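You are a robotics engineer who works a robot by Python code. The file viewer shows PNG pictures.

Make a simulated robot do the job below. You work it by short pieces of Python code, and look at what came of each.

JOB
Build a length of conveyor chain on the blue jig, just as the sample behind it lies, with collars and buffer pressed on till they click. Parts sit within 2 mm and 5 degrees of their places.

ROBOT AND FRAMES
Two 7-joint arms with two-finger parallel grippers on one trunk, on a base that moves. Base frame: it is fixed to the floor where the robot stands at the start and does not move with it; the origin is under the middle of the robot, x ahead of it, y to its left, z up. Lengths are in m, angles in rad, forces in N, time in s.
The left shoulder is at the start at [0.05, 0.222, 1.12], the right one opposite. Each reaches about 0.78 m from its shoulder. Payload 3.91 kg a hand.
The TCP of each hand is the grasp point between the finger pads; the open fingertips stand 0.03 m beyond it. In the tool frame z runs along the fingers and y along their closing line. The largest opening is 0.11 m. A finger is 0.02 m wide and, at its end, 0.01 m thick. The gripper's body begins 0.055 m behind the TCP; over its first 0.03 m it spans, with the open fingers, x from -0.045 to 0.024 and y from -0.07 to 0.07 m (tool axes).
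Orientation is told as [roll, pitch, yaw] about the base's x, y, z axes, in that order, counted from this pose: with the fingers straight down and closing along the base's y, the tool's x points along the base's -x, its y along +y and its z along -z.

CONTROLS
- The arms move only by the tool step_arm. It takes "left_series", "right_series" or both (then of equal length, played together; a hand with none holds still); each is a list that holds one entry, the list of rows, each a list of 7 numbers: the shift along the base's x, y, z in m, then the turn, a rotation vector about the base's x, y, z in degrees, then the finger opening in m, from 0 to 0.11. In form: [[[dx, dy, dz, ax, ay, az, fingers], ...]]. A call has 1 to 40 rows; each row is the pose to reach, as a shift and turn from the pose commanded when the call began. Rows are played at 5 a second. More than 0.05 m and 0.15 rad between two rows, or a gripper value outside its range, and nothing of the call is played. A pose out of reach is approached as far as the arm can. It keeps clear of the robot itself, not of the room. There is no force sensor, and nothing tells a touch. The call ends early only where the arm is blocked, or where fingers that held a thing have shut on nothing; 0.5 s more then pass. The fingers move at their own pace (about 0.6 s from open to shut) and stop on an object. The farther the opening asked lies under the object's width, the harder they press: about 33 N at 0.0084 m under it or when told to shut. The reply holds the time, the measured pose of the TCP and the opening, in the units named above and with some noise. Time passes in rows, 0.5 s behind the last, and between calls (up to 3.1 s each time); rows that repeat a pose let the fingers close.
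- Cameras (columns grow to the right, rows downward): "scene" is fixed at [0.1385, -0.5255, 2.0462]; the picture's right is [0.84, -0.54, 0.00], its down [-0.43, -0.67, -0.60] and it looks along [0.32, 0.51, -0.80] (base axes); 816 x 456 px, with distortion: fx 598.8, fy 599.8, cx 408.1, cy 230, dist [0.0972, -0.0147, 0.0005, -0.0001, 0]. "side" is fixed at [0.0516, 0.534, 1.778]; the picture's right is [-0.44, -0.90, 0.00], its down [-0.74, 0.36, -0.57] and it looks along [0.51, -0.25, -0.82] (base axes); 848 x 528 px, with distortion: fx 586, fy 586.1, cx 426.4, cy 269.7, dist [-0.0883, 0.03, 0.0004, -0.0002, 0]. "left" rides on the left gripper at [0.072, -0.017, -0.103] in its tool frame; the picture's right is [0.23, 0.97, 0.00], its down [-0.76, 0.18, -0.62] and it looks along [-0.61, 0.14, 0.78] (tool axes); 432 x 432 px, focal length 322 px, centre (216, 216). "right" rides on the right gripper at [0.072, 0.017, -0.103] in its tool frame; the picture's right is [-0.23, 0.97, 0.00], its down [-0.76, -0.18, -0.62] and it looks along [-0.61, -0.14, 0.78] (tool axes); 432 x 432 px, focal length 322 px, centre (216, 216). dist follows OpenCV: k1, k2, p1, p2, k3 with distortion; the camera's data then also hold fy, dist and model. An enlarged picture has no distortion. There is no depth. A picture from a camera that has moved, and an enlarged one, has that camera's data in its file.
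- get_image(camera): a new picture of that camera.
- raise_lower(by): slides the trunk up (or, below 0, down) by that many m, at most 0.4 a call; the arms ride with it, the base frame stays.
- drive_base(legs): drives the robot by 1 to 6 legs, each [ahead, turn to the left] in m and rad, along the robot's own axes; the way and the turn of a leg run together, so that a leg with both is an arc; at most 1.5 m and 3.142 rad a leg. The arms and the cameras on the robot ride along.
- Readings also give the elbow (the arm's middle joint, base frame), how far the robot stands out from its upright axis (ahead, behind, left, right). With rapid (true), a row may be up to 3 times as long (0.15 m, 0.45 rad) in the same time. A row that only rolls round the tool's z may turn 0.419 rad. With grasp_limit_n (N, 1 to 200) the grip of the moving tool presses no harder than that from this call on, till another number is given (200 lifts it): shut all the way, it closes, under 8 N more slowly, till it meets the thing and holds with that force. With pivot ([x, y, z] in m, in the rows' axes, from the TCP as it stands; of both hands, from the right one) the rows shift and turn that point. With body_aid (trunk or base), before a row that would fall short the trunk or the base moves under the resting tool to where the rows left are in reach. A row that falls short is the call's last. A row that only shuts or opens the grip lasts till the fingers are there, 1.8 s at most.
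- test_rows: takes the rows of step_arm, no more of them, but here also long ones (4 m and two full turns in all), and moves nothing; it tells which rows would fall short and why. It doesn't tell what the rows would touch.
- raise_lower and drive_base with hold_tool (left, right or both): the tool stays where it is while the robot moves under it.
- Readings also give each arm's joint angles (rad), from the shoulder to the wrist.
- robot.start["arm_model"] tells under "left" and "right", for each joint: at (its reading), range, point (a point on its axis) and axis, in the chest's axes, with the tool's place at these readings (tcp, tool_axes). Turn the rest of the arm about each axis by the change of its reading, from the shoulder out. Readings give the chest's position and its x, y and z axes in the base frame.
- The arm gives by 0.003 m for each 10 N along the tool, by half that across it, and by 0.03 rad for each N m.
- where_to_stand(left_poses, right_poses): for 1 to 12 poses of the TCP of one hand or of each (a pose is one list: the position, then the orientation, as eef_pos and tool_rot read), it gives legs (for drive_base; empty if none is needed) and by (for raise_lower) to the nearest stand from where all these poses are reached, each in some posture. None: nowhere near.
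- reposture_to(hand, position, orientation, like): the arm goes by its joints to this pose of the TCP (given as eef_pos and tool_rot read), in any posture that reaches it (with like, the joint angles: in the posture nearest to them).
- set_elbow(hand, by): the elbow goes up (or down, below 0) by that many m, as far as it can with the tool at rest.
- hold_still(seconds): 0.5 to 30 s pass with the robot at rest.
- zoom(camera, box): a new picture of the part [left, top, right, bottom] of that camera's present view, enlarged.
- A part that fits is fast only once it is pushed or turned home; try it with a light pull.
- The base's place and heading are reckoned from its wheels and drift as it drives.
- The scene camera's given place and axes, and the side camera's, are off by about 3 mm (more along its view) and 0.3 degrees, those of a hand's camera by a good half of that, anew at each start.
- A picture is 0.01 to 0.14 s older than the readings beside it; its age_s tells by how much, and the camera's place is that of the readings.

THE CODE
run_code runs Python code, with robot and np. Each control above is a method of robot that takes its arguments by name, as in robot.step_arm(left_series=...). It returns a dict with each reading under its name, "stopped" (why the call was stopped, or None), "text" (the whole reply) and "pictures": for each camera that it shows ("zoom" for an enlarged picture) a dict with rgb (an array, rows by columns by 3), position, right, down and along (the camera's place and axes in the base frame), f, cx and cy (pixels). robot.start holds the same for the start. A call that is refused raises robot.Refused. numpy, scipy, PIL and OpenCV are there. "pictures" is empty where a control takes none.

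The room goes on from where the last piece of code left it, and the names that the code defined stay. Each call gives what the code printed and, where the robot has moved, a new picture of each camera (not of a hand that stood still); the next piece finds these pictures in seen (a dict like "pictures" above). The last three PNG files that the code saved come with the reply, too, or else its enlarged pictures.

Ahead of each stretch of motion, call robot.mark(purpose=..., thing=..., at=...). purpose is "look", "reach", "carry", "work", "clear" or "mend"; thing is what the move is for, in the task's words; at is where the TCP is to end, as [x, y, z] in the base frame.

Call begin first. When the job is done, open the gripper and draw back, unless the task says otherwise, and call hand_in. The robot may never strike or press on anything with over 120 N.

Request:
begin()

```text
The code runs in /workdir/runs/start0.
time_s: 0.0
left_eef_pos: [0.2383, 0.2441, 1.1168]
left_tool_rot: [0.0, 0.0, 0.0]
left_opening: 0.1099
left_joint angles: [0.042, 2.126, 0.62, 2.335, -0.73, 1.587, -2.197]
left_elbow: [0.0594, 0.4689, 1.288]
right_eef_pos: [0.2792, 0.0257, 1.1183]
right_tool_rot: [0.0, -0.003, 0.0]
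right_opening: 0.1096
right_joint angles: [1.866, 0.124, -1.187, 1.843, -1.159, 1.874, -1.302]
right_elbow: [0.3321, -0.2401, 1.2155]
trunk travel left (down, up): [-0.362, 0.12]
robot x, y, heading: [0.0045, 0.0021, -0.0]
stands out: [0.397, 0.293, 0.54, 0.303]
chest position: [0.001, 0.0006, 1.1211]
chest axes: [[1.0, 0.0, 0.0], [0.0, 1.0, 0.0], [0.0, 0.0, 1.0]]
at 0 s; pictures: scene, right, left, side
```

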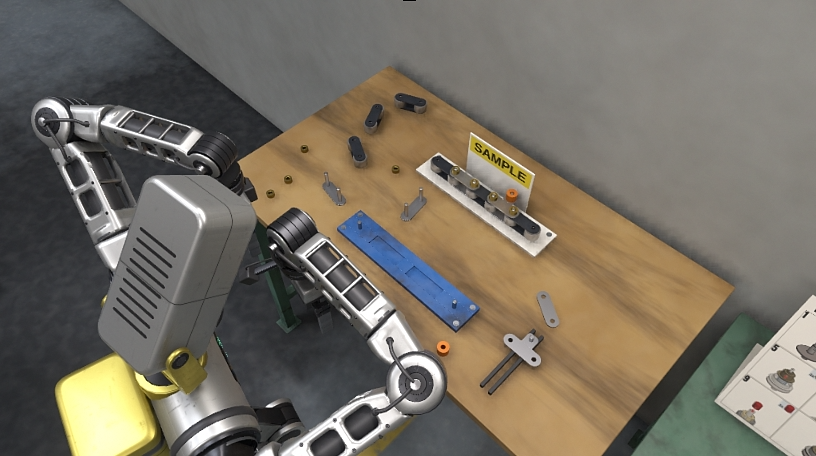

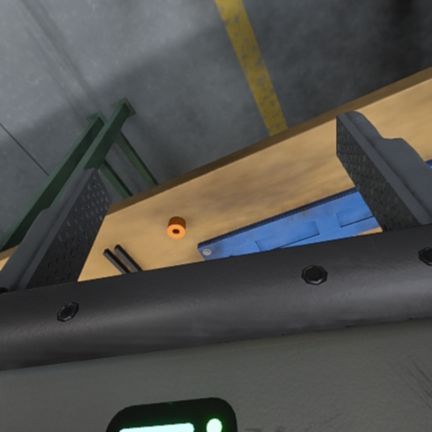

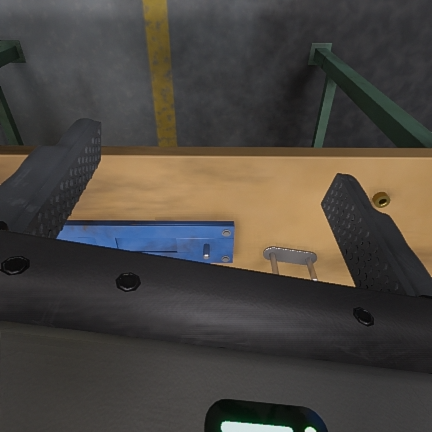

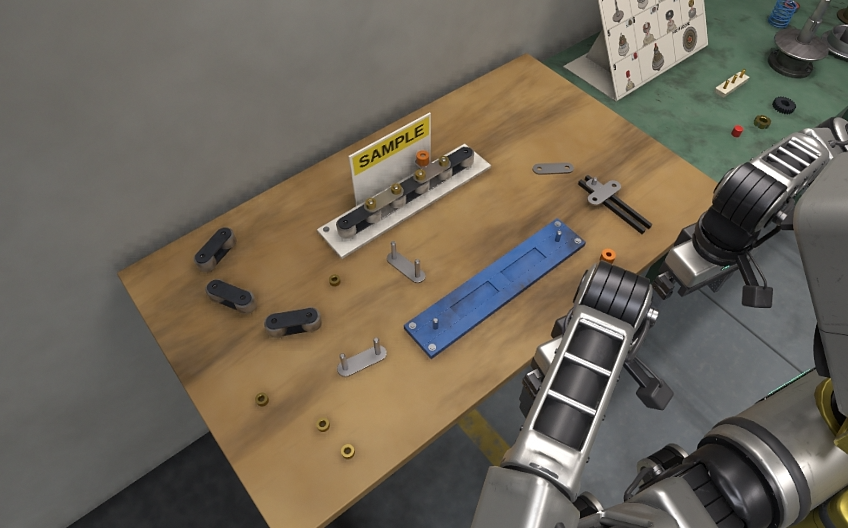

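```python
print(robot.start.keys())
print(robot.start['arm_model'])
from PIL import Image
def zs(cam,box,name):
    r=robot.zoom(camera=cam,box=box)
    p=r['pictures']['zoom']
    Image.fromarray(p['rgb']).save(name)
    print(name,p['rgb'].shape,{k:v for k,v in p.items() if k!='rgb'})
    return p
z1=zs('scene',[410,130,570,270],'a.png')
z2=zs('side',[310,110,500,270],'b.png')
z3=zs('side',[520,140,670,280],'c.png')
```

```text
dict_keys(['stopped', 'text', 'time_s', 'left_eef_pos', 'left_tool_rot', 'left_opening', 'left_joint angles', 'left_elbow', 'right_eef_pos', 'right_tool_rot', 'right_opening', 'right_joint angles', 'right_elbow', 'trunk travel left (down, up)', 'robot x, y, heading', 'stands out', 'chest position', 'chest axes', 'pictures', 'arm_model'])
{'left': {'at': [0.04224, 2.12581, 0.62029, 2.33543, -0.72937, 1.58703, -2.19824], 'range': [[-1.15192, 2.96706], [-0.40143, 2.56563], [-2.56563, 2.56563], [0.03491, 2.51327], [-2.86234, 2.86234], [-2.00713, 2.00713], [-3.00197, 3.00197]], 'point': [[0.05, 0.1578, 0.0], [0.05, 0.2222, 0.0], [0.048, 0.2981, 0.047], [0.0592, 0.469, 0.1673], [0.124, 0.4025, 0.1837], [0.2389, 0.2439, 0.1869], [0.2389, 0.2439, 0.1319]], 'axis': [[0.0, -1.0, 0.0], [0.9991, 0.0, 0.0422], [0.0223, -0.8499, -0.5265], [0.61, 0.4288, -0.6664], [-0.587, 0.8094, -0.0164], [0.8095, 0.5871, 0.0], [-0.0001, 0.0002, 1.0]], 'slides': [False, False, False, False, False, False, False], 'tcp': [0.2389, 0.2439, -0.0031], 'tool_axes': [[-1.0, -0.0001, -0.0001], [-0.0001, 1.0, -0.0002], [0.0001, -0.0002, -1.0]]}, 'right': {'at': [1.86506, 0.12479, -1.18752, 1.84359, -1.15942, 1.87483, -1.30202], 'range': [[-1.15192, 2.96706], [-0.40143, 2.56563], [-2.56563, 2.56563], [0.03491, 2.51327], [-2.86234, 2.86234], [-2.00713, 2.00713], [-3.00197, 3.00197]], 'point':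 [[0.05, -0.1578, 0.0], [0.05, -0.2222, 0.0], [0.1348, -0.2334, 0.0257], [0.3326, -0.2409, 0.0935], [0.3275, -0.1535, 0.1287], [0.2778, 0.0266, 0.1874], [0.2779, 0.0266, 0.1324]], 'axis': [[0.0, -1.0, 0.0], [0.2901, 0.0, -0.957], [0.9496, -0.1244, 0.2878], [-0.3136, -0.3711, 0.8741], [-0.254, 0.9197, 0.2994], [-0.964, -0.2658, -0.0012], [0.0012, 0.0003, -1.0]], 'slides': [False, False, False, False, False, False, False], 'tcp': [0.278, 0.0266, -0.0026], 'tool_axes': [[-1.0, -0.0003, -0.0012], [-0.0003, 1.0, 0.0003], [0.0012, 0.0003, -1.0]]}}
a.png (453, 816, 3) {'position': array([ 0.1385, -0.5255,  2.0462]), 'right': array([ 0.843, -0.538,  0.   ]), 'down': array([-0.4299, -0.6736, -0.6013]), 'along': array([ 0.3234,  0.5068, -0.7991]), 'f': 1942.8, 'cx': 144.1, 'cy': 323.0, 'age_s': 0.064}
b.png (527, 848, 3) {'position': array([0.0516, 0.534 , 1.778 ]), 'right': array([-0.4391, -0.8984,  0.    ]), 'down': array([-0.7368,  0.3601, -0.5723]), 'along': array([ 0.5141, -0.2513, -0.8201]), 'f': 1910.8, 'cx': 494.6, 'cy': 525.8, 'age_s': 0.105}
c.png (527, 848, 3) {'position': array([0.0516, 0.534 , 1.778 ]), 'right': array([-0.4391, -0.8984,  0.    ]), 'down': array([-0.7368,  0.3601, -0.5723]), 'along': array([ 0.5141, -0.2513, -0.8201]), 'f': 2162.6, 'cx': -207.5, 'cy': 488.1, 'age_s': 0.105}
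at 0 s; pictures: a.png, b.png, c.png
```

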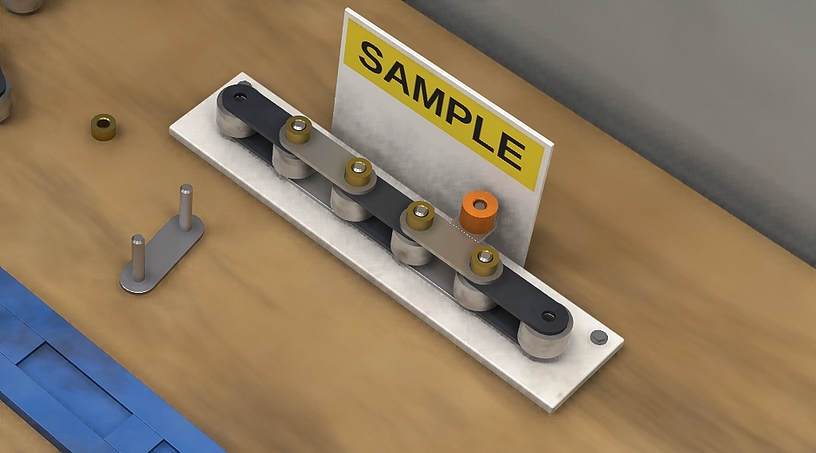

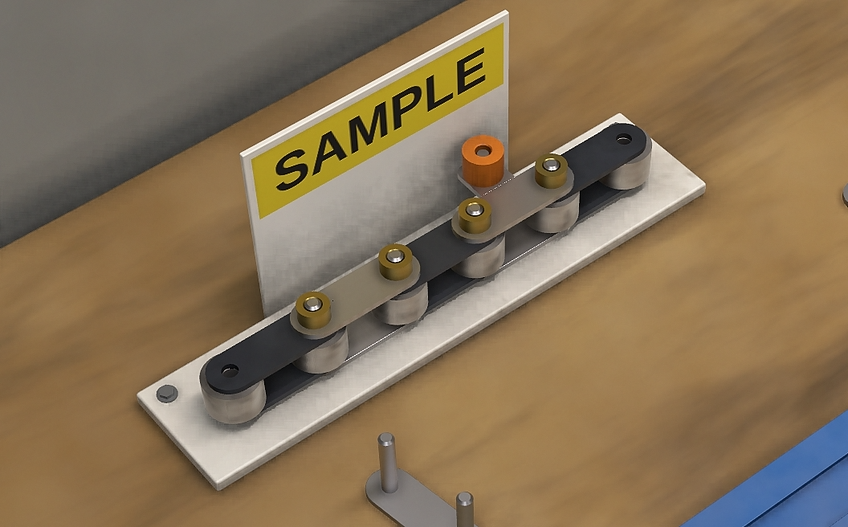

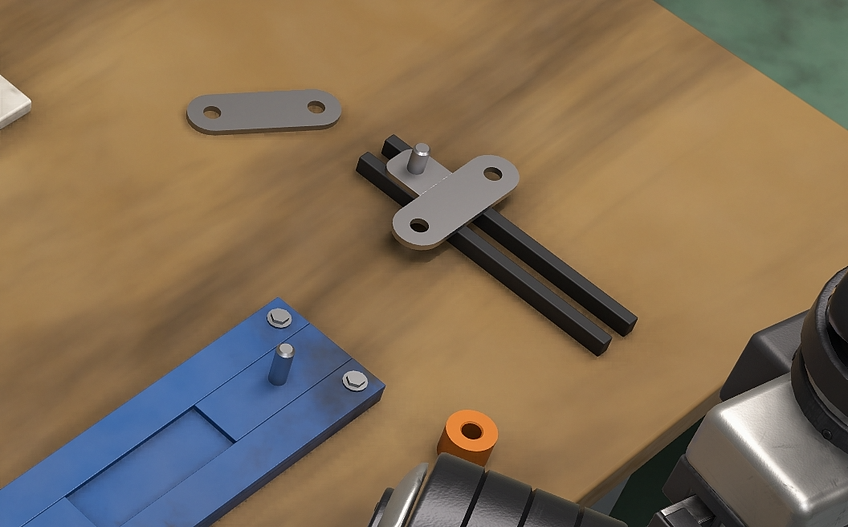

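```python
z4=zs('side',[390,205,600,370],'a.png')
z5=zs('side',[180,215,400,390],'b.png')
z6=zs('scene',[420,280,590,400],'c.png')
```

```text
a.png (527, 848, 3) {'position': array([0.0516, 0.534 , 1.778 ]), 'right': array([-0.4391, -0.8984,  0.    ]), 'down': array([-0.7368,  0.3601, -0.5723]), 'along': array([ 0.5141, -0.2513, -0.8201]), 'f': 1852.8, 'cx': 204.3, 'cy': 206.4, 'age_s': 0.105}
b.png (527, 848, 3) {'position': array([0.0516, 0.534 , 1.778 ]), 'right': array([-0.4391, -0.8984,  0.    ]), 'down': array([-0.7368,  0.3601, -0.5723]), 'along': array([ 0.5141, -0.2513, -0.8201]), 'f': 1733.3, 'cx': 834.0, 'cy': 164.5, 'age_s': 0.105}
c.png (453, 816, 3) {'position': array([ 0.1385, -0.5255,  2.0462]), 'right': array([ 0.843, -0.538,  0.   ]), 'down': array([-0.4299, -0.6736, -0.6013]), 'along': array([ 0.3234,  0.5068, -0.7991]), 'f': 2277.6, 'cx': 42.7, 'cy': -188.0, 'age_s': 0.064}
at 0 s; pictures: a.png, b.png, c.png
```

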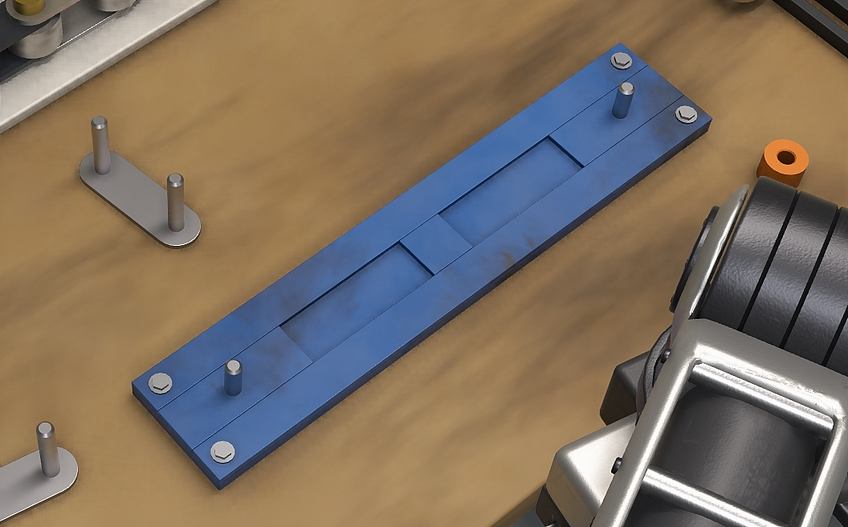

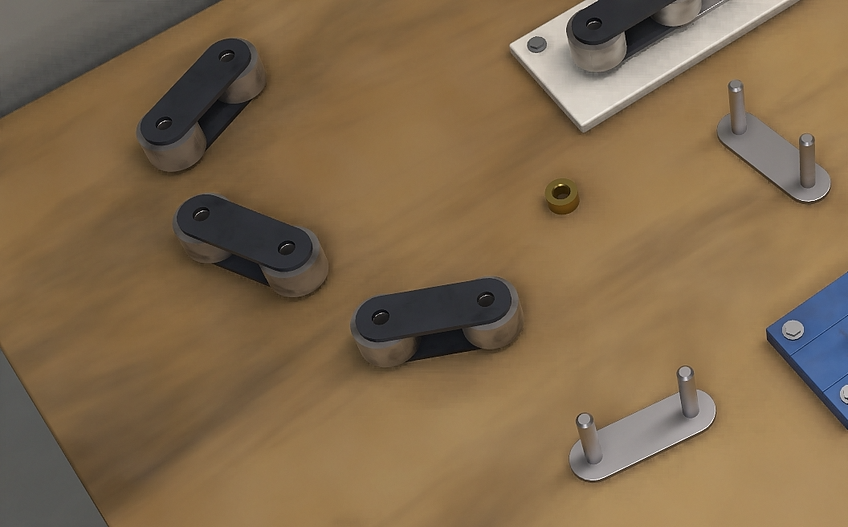

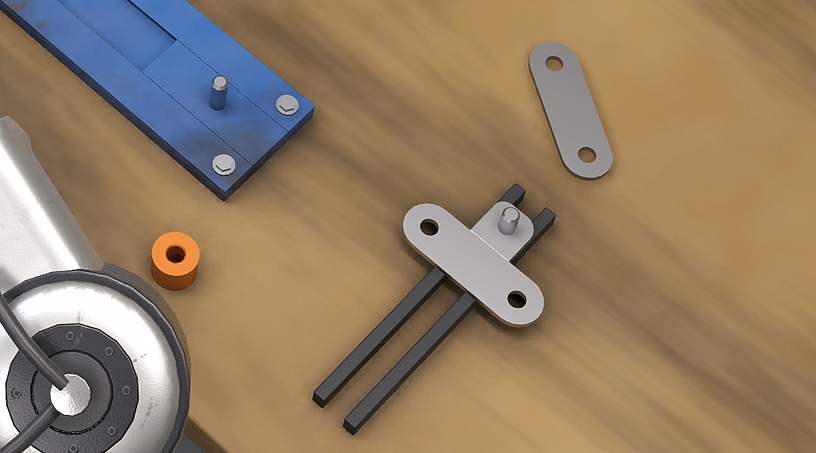

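```python
import cv2
from PIL import ImageDraw
np.set_printoptions(precision=4,suppress=True,linewidth=160)
def axes(p):
    R=np.array([p['right'],p['down'],p['along']],float)
    U,S,Vt=np.linalg.svd(R); return U@Vt
def ray(p,u,v):
    if 'dist' in p and p['dist'] is not None:
        K=np.array([[p['f'],0,p['cx']],[0,p.get('fy',p['f']),p['cy']],[0,0,1]])
        x,y=cv2.undistortPoints(np.array([[[u,v]]],float),K,np.array(p['dist'],float))[0,0]
    else:
        x,y=(u-p['cx'])/p['f'],(v-p['cy'])/p['f']
    d=axes(p).T@np.array([x,y,1]); return np.array(p['position'],float),d/np.linalg.norm(d)
def tri(*obs):
    A=np.zeros((3,3));b=np.zeros(3);rs=[]
    for p,u,v in obs:
        o,d=ray(p,u,v);M=np.eye(3)-np.outer(d,d);A+=M;b+=M@o;rs.append((o,M))
    X=np.linalg.solve(A,b)
    return X,[round(1000*np.linalg.norm(M@(X-o)),2) for o,M in rs]
def onz(p,u,v,z):
    o,d=ray(p,u,v); return o+d*(z-o[2])/d[2]
def proj(p,X):
    c=axes(p)@(np.array(X)-p['position']);x,y=c[0]/c[2],c[1]/c[2]
    if 'dist' in p and p['dist'] is not None:
        k1,k2,p1,p2,k3=p['dist'];r2=x*x+y*y;s=1+k1*r2+k2*r2*r2+k3*r2**3
        x,y=x*s+2*p1*x*y+p2*(r2+2*x*x),y*s+p1*(r2+2*y*y)+2*p2*x*y
    return np.array([p['cx']+p['f']*x,p['cy']+p.get('fy',p['f'])*y])
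S0=robot.start['pictures']
for k in S0: print(k,{a:b for a,b in S0[k].items() if a!='rgb'})
print('jig pin R top',tri((z4,626,88),(z6,220,82)))
print('bolt',tri((z4,621,60),(z6,287,104)))
print('bolt',tri((z4,686,114),(z6,223,164)))
print('buffer',tri((z4,786,157),(z6,176,254)))
print('plate h1',tri((z3,212,112),(z6,554,63)))
print('plate h2',tri((z3,316,107),(z6,587,154)))
print('tab h1',tri((z3,419,225),(z6,429,227)))
print('tab h2',tri((z3,493,174),(z6,517,299)))
print('tab pin',tri((z3,422,149),(z6,511,213)))
for a,b in [((240,98),(230,371)),((299,124),(313,304)),((358,167),(396,256)),((421,211),(475,209)),((485,256),(552,165)),((549,316),(625,139)),((480,204),(483,151))]:
    print('sample',tri((z1,*a),(z2,*b)))
print('pinplate',tri((z1,186,188),(z4,99,121)),tri((z1,138,239),(z4,175,179)))
```

```text
scene {'position': array([ 0.1385, -0.5255,  2.0462]), 'right': array([ 0.843, -0.538,  0.   ]), 'down': array([-0.4299, -0.6736, -0.6013]), 'along': array([ 0.3234,  0.5068, -0.7991]), 'f': 598.8, 'cx': 408.1, 'cy': 230.0, 'fy': 599.8, 'dist': array([ 0.0972, -0.0147,  0.0005, -0.0001,  0.    ]), 'model': 'radial', 'age_s': 0.064}
right {'position': array([0.205 , 0.0431, 1.2217]), 'right': array([ 0.2266,  0.974 , -0.0002]), 'down': array([ 0.7608, -0.1769,  0.6244]), 'along': array([ 0.6081, -0.1417, -0.7812]), 'f': 322.1, 'cx': 216.0, 'cy': 216.0, 'age_s': 0.044}
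left {'position': array([0.1661, 0.2256, 1.2211]), 'right': array([-0.2271,  0.9739, -0.0014]), 'down': array([0.7618, 0.1784, 0.6228]), 'along': array([ 0.6067,  0.1404, -0.7823]), 'f': 322.1, 'cx': 216.0, 'cy': 216.0, 'age_s': 0.04}
side {'position': array([0.0516, 0.534 , 1.778 ]), 'right': array([-0.4391, -0.8984,  0.    ]), 'down': array([-0.7368,  0.3601, -0.5723]), 'along': array([ 0.5141, -0.2513, -0.8201]), 'f': 586.0, 'cx': 426.4, 'cy': 269.7, 'fy': 586.1, 'dist': array([-0.0883,  0.03  ,  0.0004, -0.0002,  0.    ]), 'model': 'radial', 'age_s': 0.105}
jig pin R top (array([ 0.5844, -0.013 ,  0.8836]), [np.float64(5.46), np.float64(5.46)])
bolt (array([ 0.6181, -0.0367,  0.8611]), [np.float64(5.3), np.float64(5.3)])
bolt (array([ 0.5631, -0.0488,  0.8613]), [np.float64(5.15), np.float64(5.15)])
buffer (array([ 0.5064, -0.0824,  0.8649]), [np.float64(5.15), np.float64(5.15)])
plate h1 (array([ 0.7762, -0.0962,  0.8492]), [np.float64(5.3), np.float64(5.3)])
plate h2 (array([ 0.7523, -0.1543,  0.8492]), [np.float64(5.22), np.float64(5.22)])
tab h1 (array([ 0.6394, -0.1451,  0.8613]), [np.float64(4.87), np.float64(4.87)])
tab h2 (array([ 0.6532, -0.2066,  0.8612]), [np.float64(4.96), np.float64(4.96)])
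tab pin (array([ 0.6765, -0.1687,  0.8777]), [np.float64(5.28), np.float64(5.28)])
sample (array([0.7888, 0.3553, 0.8895]), [np.float64(6.69), np.float64(6.69)])
sample (array([0.8026, 0.2939, 0.906 ]), [np.float64(6.98), np.float64(6.98)])
sample (array([0.8156, 0.2323, 0.9062]), [np.float64(6.44), np.float64(6.44)])
sample (array([0.8303, 0.1707, 0.9057]), [np.float64(6.1), np.float64(6.1)])
sample (array([0.8436, 0.1094, 0.906 ]), [np.float64(6.19), np.float64(6.19)])
sample (array([0.8576, 0.0474, 0.8905]), [np.float64(6.03), np.float64(6.03)])
sample (array([0.8675, 0.1471, 0.9136]), [np.float64(6.24), np.float64(6.24)])
pinplate (array([0.6955, 0.2935, 0.8968]), [np.float64(6.32), np.float64(6.32)]) (array([0.6367, 0.2709, 0.8963]), [np.float64(6.16), np.float64(6.16)])
at 0 s; pictures: none, as the robot has not moved
```

```python
def zoom_px(cam,u,v,mag=6):
    W,H={'scene':(816,456),'side':(848,528),'left':(432,432),'right':(432,432)}[cam]
    w,h=W/mag,H/mag
    l=min(max(u-w/2,0),W-w);t=min(max(v-h/2,0),H-h)
    return robot.zoom(camera=cam,box=[int(round(l)),int(round(t)),int(round(l+w)),int(round(t+h))])['pictures']['zoom']
def save(p,name): Image.fromarray(p['rgb'] if isinstance(p,dict) else p).save(name)
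sd=S0['side'];sc=S0['scene']
for n,a,b in [('tblFL',(118,272),(388,66)),('tblFR',(528,54),(735,288)),('c1',(334,278),(395,168)),('c2',(262,398),(304,147)),('c3',(322,423),(288,178)),('c4',(347,450),(270,192)),('L1',(214,244),(410,99)),('L2',(229,291),(374,115)),('L3',(292,317),(357,148)),('PP1',(360,348),(332,181))]:
    print(n,tri((sd,*a),(sc,*b)))
print('edge',onz(sd,325,527,.845),onz(sd,530,365,.845),onz(sd,715,180,.845),onz(sc,238,163,.845),onz(sc,515,455,.845))
hl=zoom_px('left',250,235,3); hr=zoom_px('right',175,235,3)
save(np.hstack([hl['rgb'],hr['rgb']]),'a.png')
print(hl['rgb'].shape)
zs('side',[235,380,375,470],'b.png')
zs('scene',[200,120,380,340],'c.png')
```

```text
tblFL (array([0.9073, 0.8017, 0.8474]), [np.float64(7.21), np.float64(7.21)])
tblFR (array([ 1.1578, -0.3062,  0.844 ]), [np.float64(6.22), np.float64(6.22)])
c1 (array([0.6954, 0.419 , 0.858 ]), [np.float64(6.02), np.float64(6.02)])
c2 (array([0.522 , 0.6163, 0.8603]), [np.float64(8.4), np.float64(8.4)])
c3 (array([0.4369, 0.5399, 0.8583]), [np.float64(7.17), np.float64(7.17)])
c4 (array([0.3765, 0.5197, 0.8602]), [np.float64(6.88), np.float64(6.88)])
L1 (array([0.8628, 0.6063, 0.8786]), [np.float64(7.72), np.float64(7.72)])
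L2 (array([0.7428, 0.6081, 0.876 ]), [np.float64(6.96), np.float64(6.96)])
L3 (array([0.6366, 0.5196, 0.8783]), [np.float64(6.93), np.float64(6.93)])
PP1 (array([0.5165, 0.4356, 0.8973]), [np.float64(7.12), np.float64(7.12)])
edge [0.2789 0.593  0.845 ] [0.374  0.1744 0.845 ] [ 0.5731 -0.4374  0.845 ] [0.3577 0.6765 0.845 ] [ 0.5066 -0.3329  0.845 ]
(432, 432, 3)
b.png (527, 848, 3) {'position': array([0.0516, 0.534 , 1.778 ]), 'right': array([-0.4391, -0.8984,  0.    ]), 'down': array([-0.7368,  0.3601, -0.5723]), 'along': array([ 0.5141, -0.2513, -0.8201]), 'f': 3309.5, 'cx': 1120.1, 'cy': -625.3, 'age_s': 0.105}
c.png (453, 816, 3) {'position': array([ 0.1385, -0.5255,  2.0462]), 'right': array([ 0.843, -0.538,  0.   ]), 'down': array([-0.4299, -0.6736, -0.6013]), 'along': array([ 0.3234,  0.5068, -0.7991]), 'f': 1238.0, 'cx': 649.6, 'cy': 226.3, 'age_s': 0.064}
at 0 s; pictures: a.png, b.png, c.png
```

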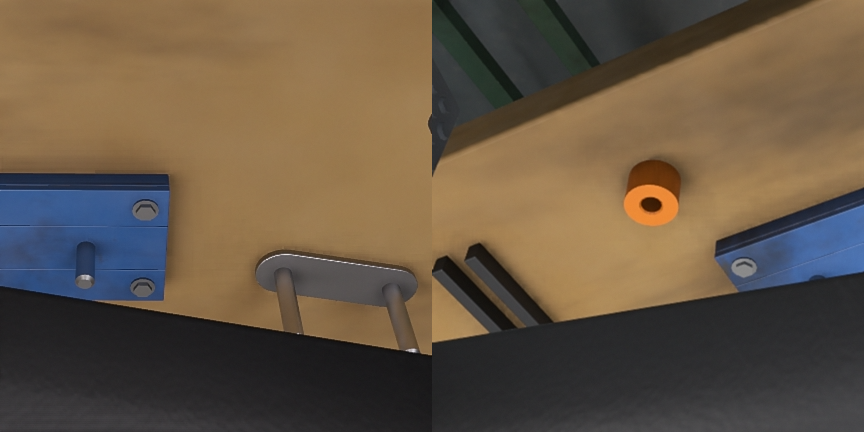

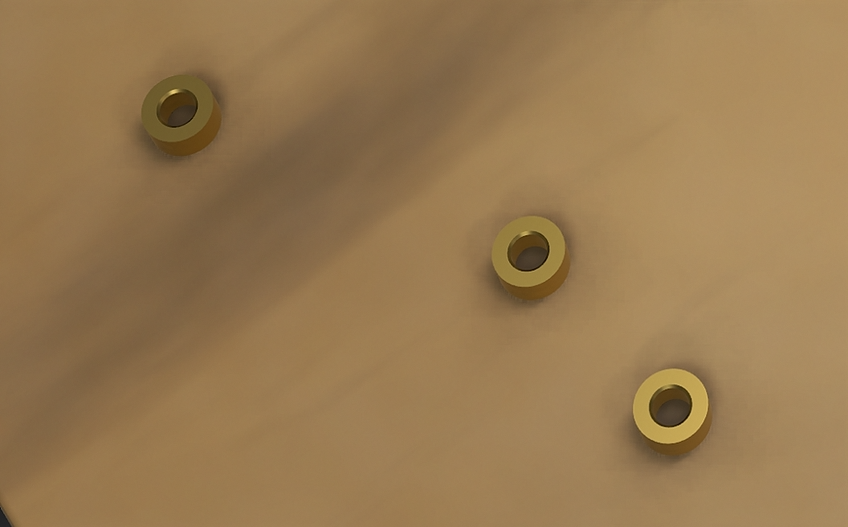

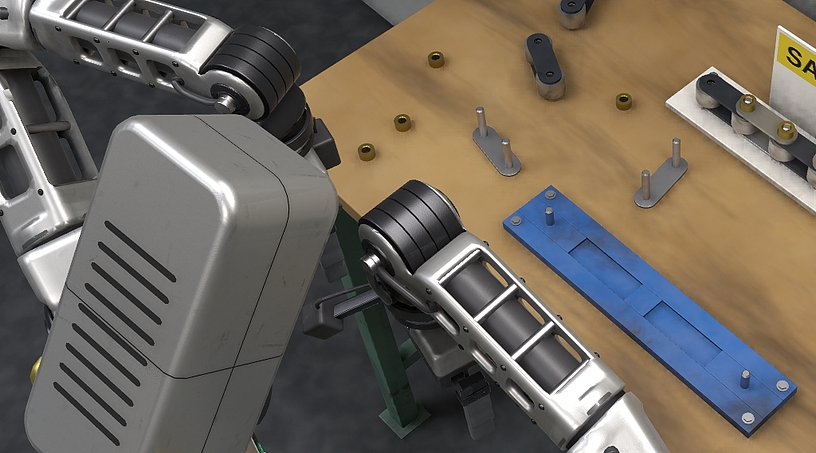

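```python
from scipy.optimize import least_squares, minimize
from scipy.spatial.transform import Rotation as Rot
from scipy import ndimage as ndi
def corr(p,c):
    # c: 3 shift (base axes), 3 rotvec (camera axes)
    q=dict(p);R=axes(p);R2=Rot.from_rotvec(c[3:6]).as_matrix()@R
    q['position']=np.array(p['position'])+R.T@c[:3];q['right'],q['down'],q['along']=R2
    return q
obs=[] # name, cam, pic, u, v
def add(n,*l):
    for cam,p,u,v in l: obs.append((n,cam,p,u,v))
add('jpR',('side',z4,626,88),('scene',z6,220,82))
add('bFR',('side',z4,621,60),('scene',z6,287,104))
add('bNR',('side',z4,686,114),('scene',z6,223,164),('right',hr,743.5-432,268))
add('buf',('side',z4,786,157),('scene',z6,176,254),('right',hr,651-432,204.5))
add('P1',('side',z3,212,112),('scene',z6,554,63))
add('P2',('side',z3,316,107),('scene',z6,587,154))
add('T1',('side',z3,419,225),('scene',z6,429,227))
add('T2',('side',z3,493,174),('scene',z6,517,299))
add('Tp',('side',z3,422,149),('scene',z6,511,213))
for i,(a,b) in enumerate([((240,98),(230,371)),((299,124),(313,304)),((358,167),(396,256)),((421,211),(475,209)),((485,256),(552,165)),((549,316),(625,139)),((480,204),(483,151))]):
    add('s%d'%i,('scene',z1,*a),('side',z2,*b))
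add('Q1',('scene',z1,186,188),('side',z4,99,121));add('Q2',('scene',z1,138,239),('side',z4,175,179))
z7=robot.zoom(camera='side',box=[235,380,375,470])['pictures']['zoom']
z8=robot.zoom(camera='scene',box=[200,120,380,340])['pictures']['zoom']
add('c1',('scene',z1,103,123),('side',z5,561,191))
add('c2',('scene',z8,435.5,56.5),('side',z7,177,107))
add('c3',('scene',z8,402,120),('side',z7,528,251))
add('c4',('scene',z8,366,149),('side',z7,670,406),('left',S0['left'],383,201))
add('jpL',('scene',z8,548.5,209),('side',z4,234,367),('left',hl,85,282))
add('bNL',('scene',z8,516,220),('side',z4,222,451),('left',hl,145.5,211))
add('bFL',('scene',z8,550.5,194),('side',z4,160,383),('left',hl,143,288))
add('R1',('scene',z8,479.5,109),('side',z5,585,420));add('R2',('scene',z8,505.5,141),('side',z5,685,372))
cams=['scene','side','left','right']
def bundle(obs,sig=1.5,X0=None,extra=None):
    names=sorted(set(o[0] for o in obs))
    X0=np.array([tri(*[(o[2],o[3],o[4]) for o in obs if o[0]==n])[0] for n in names])
    def res(v):
        C={c:v[6*i:6*i+6] for i,c in enumerate(cams)};X=dict(zip(names,v[24:].reshape(-1,3)));r=[]
        for n,c,p,u,w in obs: r+=list((proj(corr(p,C[c]),X[n])-[u,w])/sig)
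        for c in cams:
            k=1 if c in('scene','side') else .55
            r+=list(C[c][:3]/(k*np.array([.002,.002,.004])))+list(C[c][3:]/(k*np.radians(.22)))
        if extra: r+=list(extra(X))
        return np.array(r)
    s=least_squares(res,np.r_[np.zeros(24),X0.ravel()],x_scale=1e-3,loss='soft_l1',f_scale=2)
    return {c:s.x[6*i:6*i+6] for i,c in enumerate(cams)},dict(zip(names,s.x[24:].reshape(-1,3))),s
def ex(X): return [(X[a][2]-X[b][2])/.0003 for a,b in [('c1','c2'),('c1','c3'),('c1','c4'),('jpL','jpR'),('bNL','bNR'),('bFL','bFR'),('bNL','bFL'),('s0','s5'),('Q1','R1')]]
C,X,s=bundle(obs,extra=ex)
for c in cams: print(c,C[c][:3]*1000,np.degrees(C[c][3:]))
for n in X: print(n,X[n])
print(np.abs(s.fun).max(),np.sqrt(np.mean(s.fun**2)))
```

```text
scene [-0.3854  1.0866 -1.8138] [0.4224 0.1665 0.0496]
side [ 0.0828 -0.4495  1.1623] [-0.0409 -0.0555 -0.1342]
left [-0.0619 -0.307  -0.2157] [-0.0332  0.0033 -0.0125]
right [0.5266 0.3689 0.0104] [ 0.037  -0.0569  0.0113]
P1 [ 0.7731 -0.1004  0.8446]
P2 [ 0.7493 -0.1587  0.8445]
Q1 [0.6921 0.29   0.8919]
Q2 [0.6335 0.2674 0.8912]
R1 [0.5121 0.4648 0.8919]
R2 [0.5154 0.4018 0.8913]
T1 [ 0.6364 -0.1497  0.8563]
T2 [ 0.6503 -0.2113  0.8563]
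Tp [ 0.6735 -0.1732  0.873 ]
bFL [0.5319 0.3263 0.8558]
bFR [ 0.6152 -0.0409  0.8558]
bNL [0.4777 0.314  0.8558]
bNR [ 0.5602 -0.0533  0.8558]
buf [ 0.5034 -0.0869  0.8591]
c1 [0.6927 0.4154 0.8504]
c2 [0.52   0.6152 0.8504]
c3 [0.4328 0.5373 0.8504]
c4 [0.373  0.5171 0.8504]
jpL [0.511  0.2904 0.8789]
jpR [ 0.5812 -0.0172  0.8788]
s0 [0.7846 0.3517 0.8858]
s1 [0.7987 0.2903 0.9017]
s2 [0.8118 0.2287 0.902 ]
s3 [0.8266 0.167  0.9015]
s4 [0.8399 0.1056 0.9019]
s5 [0.8543 0.0436 0.8858]
s6 [0.8636 0.1434 0.9096]
1.919931258031204 0.2489955318926875
at 0 s; pictures: 012_zoom.png, 013_zoom.png
```

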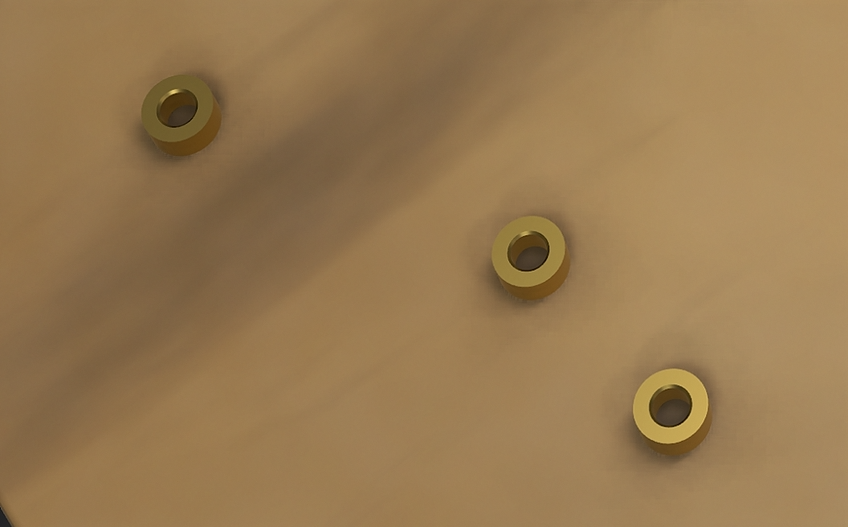

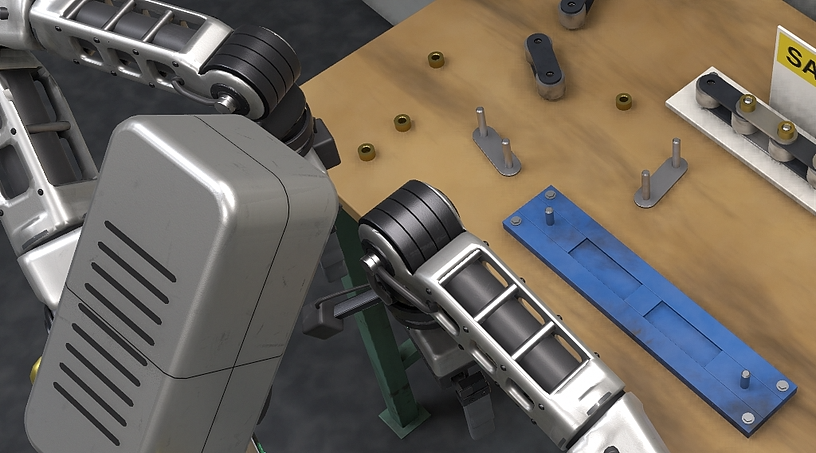

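```python
def look(cam,Xp,mag=6,base=None,raw=False):
    b=base if base is not None else S0[cam]
    u,v=proj(corr(b,C[cam]),Xp)
    p=zoom_px(cam,u,v,mag);p['cam']=cam
    return p if raw else corr(p,C[cam])
def projN(p,P):
    c=(np.asarray(P)-p['position'])@axes(p).T
    x,y=c[...,0]/c[...,2],c[...,1]/c[...,2]
    if p.get('dist') is not None:
        k1,k2,p1,p2,k3=p['dist'];r2=x*x+y*y;s=1+k1*r2+k2*r2*r2+k3*r2**3
        x,y=x*s+2*p1*x*y+p2*(r2+2*x*x),y*s+p1*(r2+2*y*y)+2*p2*x*y
    return np.stack([p['cx']+p['f']*x,p['cy']+p.get('fy',p['f'])*y],-1)
def samp(img,uv):
    # pixel centres at +0.5
    return np.stack([ndi.map_coordinates(img[...,k],[uv[...,1]-.5,uv[...,0]-.5],order=1,mode='nearest') for k in range(3)],-1)
def circ(Xc,r,n=90,a0=0,a1=2*np.pi):
    a=np.linspace(a0,a1,n,endpoint=False);return np.array(Xc)+r*np.stack([np.cos(a),np.sin(a),0*a],-1)
def fitcircle(p,Xc,r,fixr=False,rng=.0015,dr=.0008,w=.0003,arc=(0,2*np.pi),cap=60):
    img=ndi.gaussian_filter(p['rgb'].astype(float),(.7,.7,0))
    def sc_(v):
        c=[Xc[0]+v[0],Xc[1]+v[1],Xc[2]];rr=r+(0 if fixr else v[2])
        d=samp(img,projN(p,circ(c,rr+w,90,*arc)))-samp(img,projN(p,circ(c,rr-w,90,*arc)))
        return -np.mean(np.sqrt(np.linalg.norm(d,axis=1)+2))
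    g=np.linspace(-rng,rng,11)
    best=min(((sc_([a,b,c]),a,b,c) for a in g for b in g for c in ([0] if fixr else np.linspace(-dr,dr,5))))
    x0=np.array(best[1:])
    s=minimize(sc_,x0,method='Nelder-Mead',options=dict(xatol=1e-5,fatol=1e-4,initial_simplex=np.vstack([x0,x0+np.eye(3)*.0002])))
    return np.array([Xc[0]+s.x[0],Xc[1]+s.x[1],Xc[2]]),r+(0 if fixr else s.x[2]),-s.fun
def crop(p,Xc,half=.02,size=240,curves=(),label=None):
    uv=projN(p,Xc);d=np.linalg.norm(np.array(Xc)-p['position']);h=half/d*p['f'];k=size/(2*h)
    M=np.array([[k,0,k*(.5-(uv[0]-h))-.5],[0,k,k*(.5-(uv[1]-h))-.5]])
    im=Image.fromarray(cv2.warpAffine(p['rgb'],M,(size,size),flags=cv2.INTER_CUBIC));dr=ImageDraw.Draw(im)
    cols=[(255,0,0),(0,255,0),(0,255,255),(255,0,255),(255,255,0)]
    for i,cv in enumerate(curves):
        for q in (projN(p,cv)-(uv-h))*k: dr.point((q[0]-.0,q[1]-.0),cols[i%5])
    if label: dr.text((2,2),label,(255,255,255))
    return np.array(im)
def tile(ims,n):
    ims=list(ims)
    while len(ims)%n: ims.append(np.zeros_like(ims[0]))
    return np.vstack([np.hstack(ims[i:i+n]) for i in range(0,len(ims),n)])
z5c=corr(z5,C['side'])
for n,uv in dict(A1=(227,56),A2=(164,123),B1=(201,214),B2=(287,247),C1=(380,317),C2=(486,299)).items(): X[n]=onz(z5c,*uv,.8735)
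ZP={}
groups={'jR':['jpR','bFR','bNR'],'jL':['jpL','bFL','bNL'],'buf':['buf'],'P':['P1','P2'],'T':['T1','T2','Tp'],'Q':['Q1','Q2'],'R':['R1','R2'],'c1':['c1'],'c2':['c2'],'c3':['c3','c4'],'A':['A1','A2'],'B':['B1','B2'],'C':['C1','C2'],'sL':['s0','s1','s2'],'sR':['s3','s4','s5','s6']}
gof={n:g for g in groups for n in groups[g]}
for g,ns in groups.items():
    for cam in('scene','side'): ZP[g,cam]=look(cam,np.mean([X[n] for n in ns],0)-[0,0,.015],raw=True)
def Z(g,cam): return corr(ZP[g,cam],C[cam])
save(tile([crop(Z(g,cam),np.mean([X[n] for n in groups[g]],0)-[0,0,.015],.06,480) for cam in('scene','side') for g in('R','C','T')],3),'a.png')
save(tile([crop(Z(g,cam),np.mean([X[n] for n in groups[g]],0)-[0,0,.015],.075,600) for cam in('scene','side') for g in('sL','sR')],2),'b.png')
```

```text
at 0 s; pictures: a.png, b.png
```

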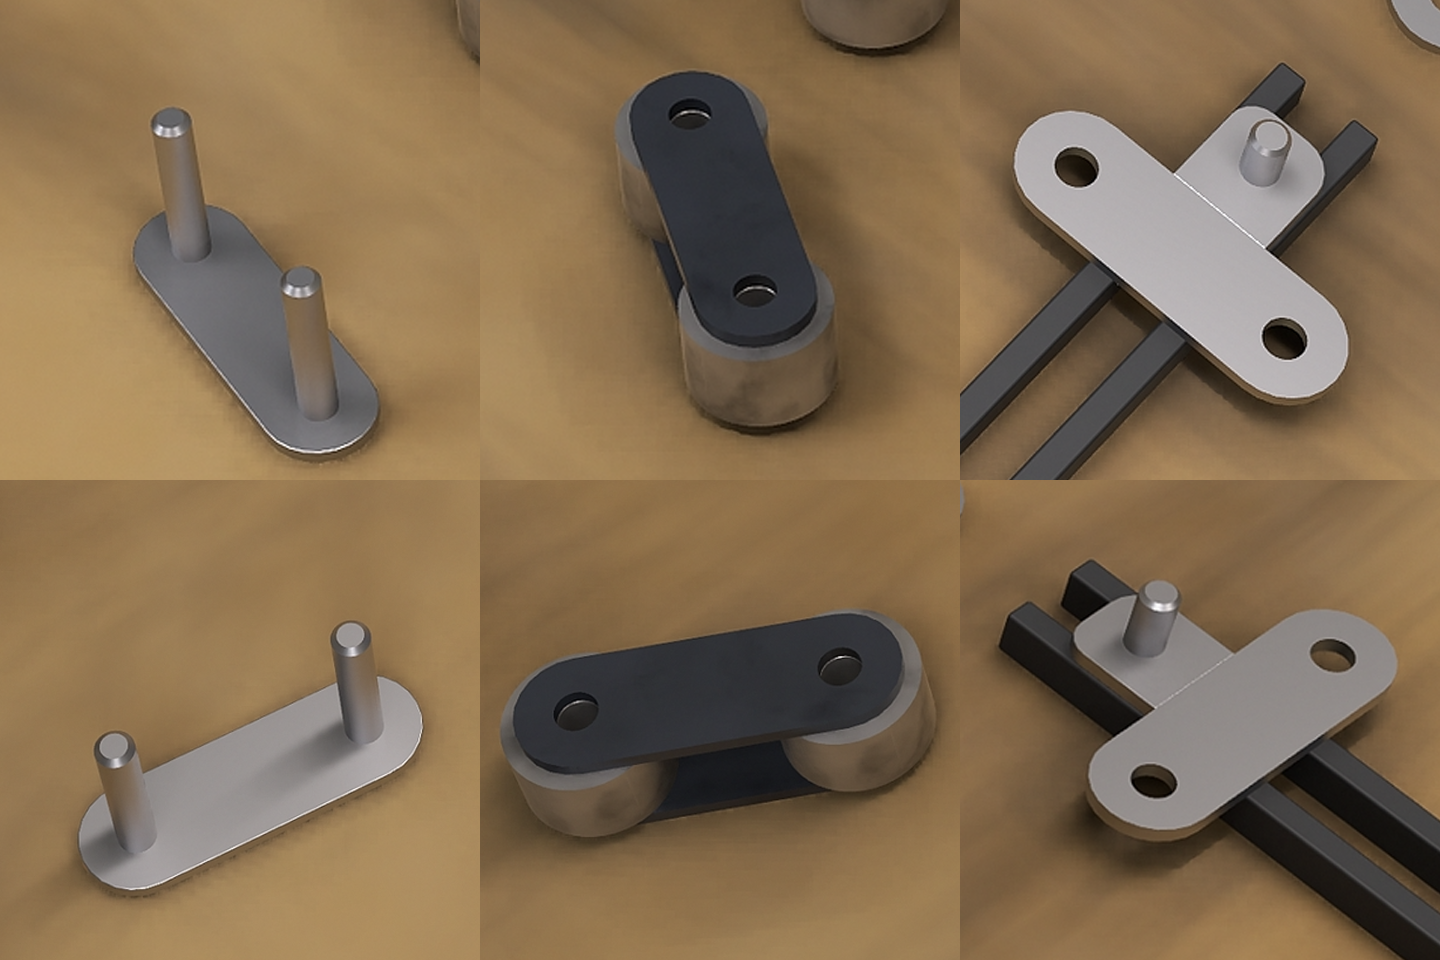

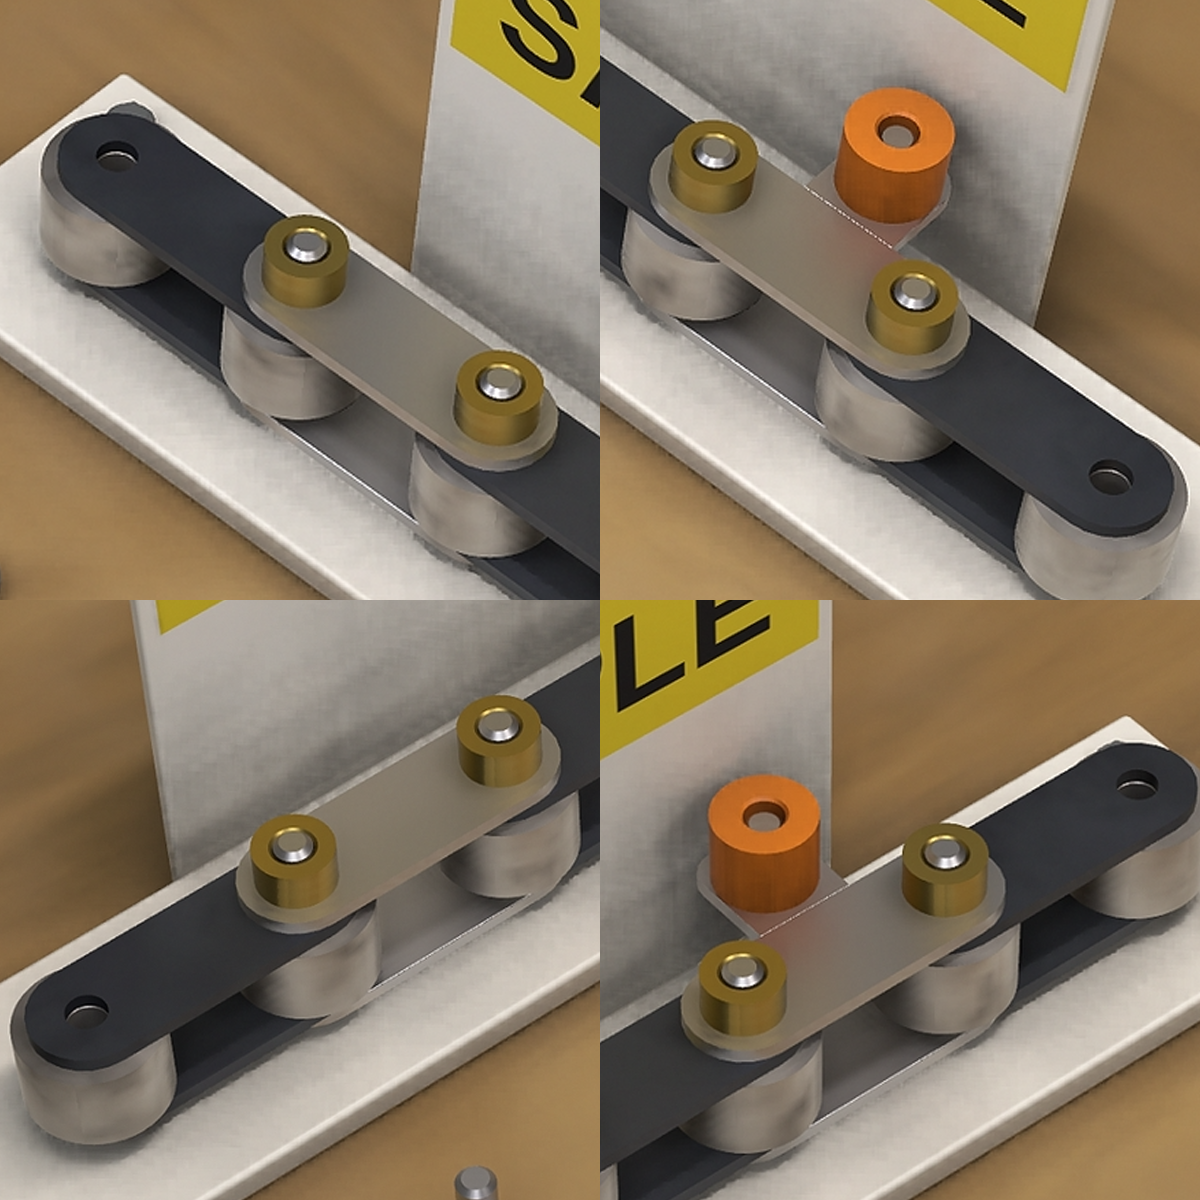

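```python
rad={}
for n in X:
    rad[n]=.003 if n in('jpL','jpR','Q1','Q2','R1','R2','Tp') else .0072 if n[0]=='b' and n!='buf' else .014 if n in('buf','s6') else .011 if n in('c1','c2','c3','c4','s1','s2','s3','s4') else .0055
obs2=[];ims=[]
for n in sorted(X):
    out=[]
    for cam in('scene','side'):
        p=Z(gof[n],cam);c,r,q=fitcircle(p,X[n],rad[n],dr=.0003 if rad[n]<.004 else .0006,rng=.001 if n[0] not in 'ABC' else .0025)
        obs2.append((n,cam,ZP[gof[n],cam],*projN(p,c)));out.append((np.round((c-X[n])[:2]*1000,1),round(r*1000,2)))
        ims.append(crop(p,X[n],max(.008,rad[n]*1.4),140,[circ(c,r,24)],n))
    print(n,out)
save(tile(ims,10),'a.png')
```

```text
A1 [(array([ 0.9, -2.1]), np.float64(5.24)), (array([0.2, 0.2]), np.float64(5.29))]
A2 [(array([ 0.7, -2.1]), np.float64(5.26)), (array([-0.3,  0.2]), np.float64(5.34))]
B1 [(array([ 0.7, -2.2]), np.float64(5.25)), (array([-1.6, -0.2]), np.float64(3.97))]
B2 [(array([ 0.4, -1.7]), np.float64(5.31)), (array([-0.4,  0.4]), np.float64(5.33))]
C1 [(array([ 0.5, -2.3]), np.float64(5.27)), (array([-0.2, -0.3]), np.float64(5.32))]
C2 [(array([ 0.6, -1.9]), np.float64(5.3)), (array([0. , 0.2]), np.float64(5.33))]
P1 [(array([-0.3, -0.5]), np.float64(5.31)), (array([-0.2,  0.1]), np.float64(5.32))]
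P2 [(array([-0.3, -0.5]), np.float64(5.32)), (array([-0.2,  0. ]), np.float64(5.33))]
Q1 [(array([0.5, 0.4]), np.float64(3.41)), (array([ 0.5, -0.2]), np.float64(3.41))]
Q2 [(array([0.6, 1.1]), np.float64(3.55)), (array([ 0.6, -0.5]), np.float64(3.37))]
R1 [(array([1. , 0.6]), np.float64(3.48)), (array([0.7, 0.2]), np.float64(3.41))]
R2 [(array([0.4, 0.9]), np.float64(3.35)), (array([0.2, 0. ]), np.float64(3.42))]
T1 [(array([-0.1, -0.2]), np.float64(5.3)), (array([-0.1, -0.1]), np.float64(5.3))]
T2 [(array([-0.1, -0.1]), np.float64(5.3)), (array([-0. , -0.1]), np.float64(5.33))]
Tp [(array([ 0.1, -0.5]), np.float64(3.79)), (array([ 0.3, -0.8]), np.float64(3.79))]
bFL [(array([ 0.1, -1. ]), np.float64(6.65)), (array([-0.2, -0.2]), np.float64(6.7))]
bFR [(array([-0.2, -0.5]), np.float64(6.69)), (array([-0.3, -0.1]), np.float64(6.7))]
bNL [(array([-0.3, -1. ]), np.float64(6.65)), (array([-0.6, -0.1]), np.float64(6.69))]
bNR [(array([ 0.1, -0.4]), np.float64(6.69)), (array([-0. ,  0.1]), np.float64(6.71))]
buf [(array([0.1, 0.4]), np.float64(13.53)), (array([ 0.1, -0.4]), np.float64(13.55))]
c1 [(array([-0.1, -0.2]), np.float64(10.52)), (array([-0.2,  0. ]), np.float64(10.53))]
c2 [(array([-0. , -0.3]), np.float64(10.55)), (array([-0.4,  0. ]), np.float64(10.52))]
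c3 [(array([ 0.2, -0.2]), np.float64(10.5)), (array([-0.1, -0. ]), np.float64(10.53))]
c4 [(array([ 0.2, -0.3]), np.float64(10.51)), (array([-0.1, -0.1]), np.float64(10.53))]
jpL [(array([0.9, 0.1]), np.float64(3.4)), (array([ 0.8, -0.5]), np.float64(3.42))]
jpR [(array([0.2, 0. ]), np.float64(3.4)), (array([ 0.4, -1. ]), np.float64(3.43))]
s0 [(array([ 0.4, -0.1]), np.float64(5.32)), (array([0.2, 0.1]), np.float64(5.34))]
s1 [(array([-0.4, -0.7]), np.float64(10.52)), (array([-0.6,  0.2]), np.float64(10.51))]
s2 [(array([ 0.3, -0.8]), np.float64(10.46)), (array([0. , 0.3]), np.float64(10.52))]
s3 [(array([-0.3, -0.2]), np.float64(10.51)), (array([-0.3,  0.3]), np.float64(10.53))]
s4 [(array([ 0.1, -0.5]), np.float64(10.48)), (array([0.1, 0.3]), np.float64(10.51))]
s5 [(array([0.1, 0.5]), np.float64(5.33)), (array([0.4, 0.3]), np.float64(5.31))]
s6 [(array([0.5, 0.1]), np.float64(13.53)), (array([ 0.8, -0.4]), np.float64(13.54))]
at 0 s; pictures: a.png
```

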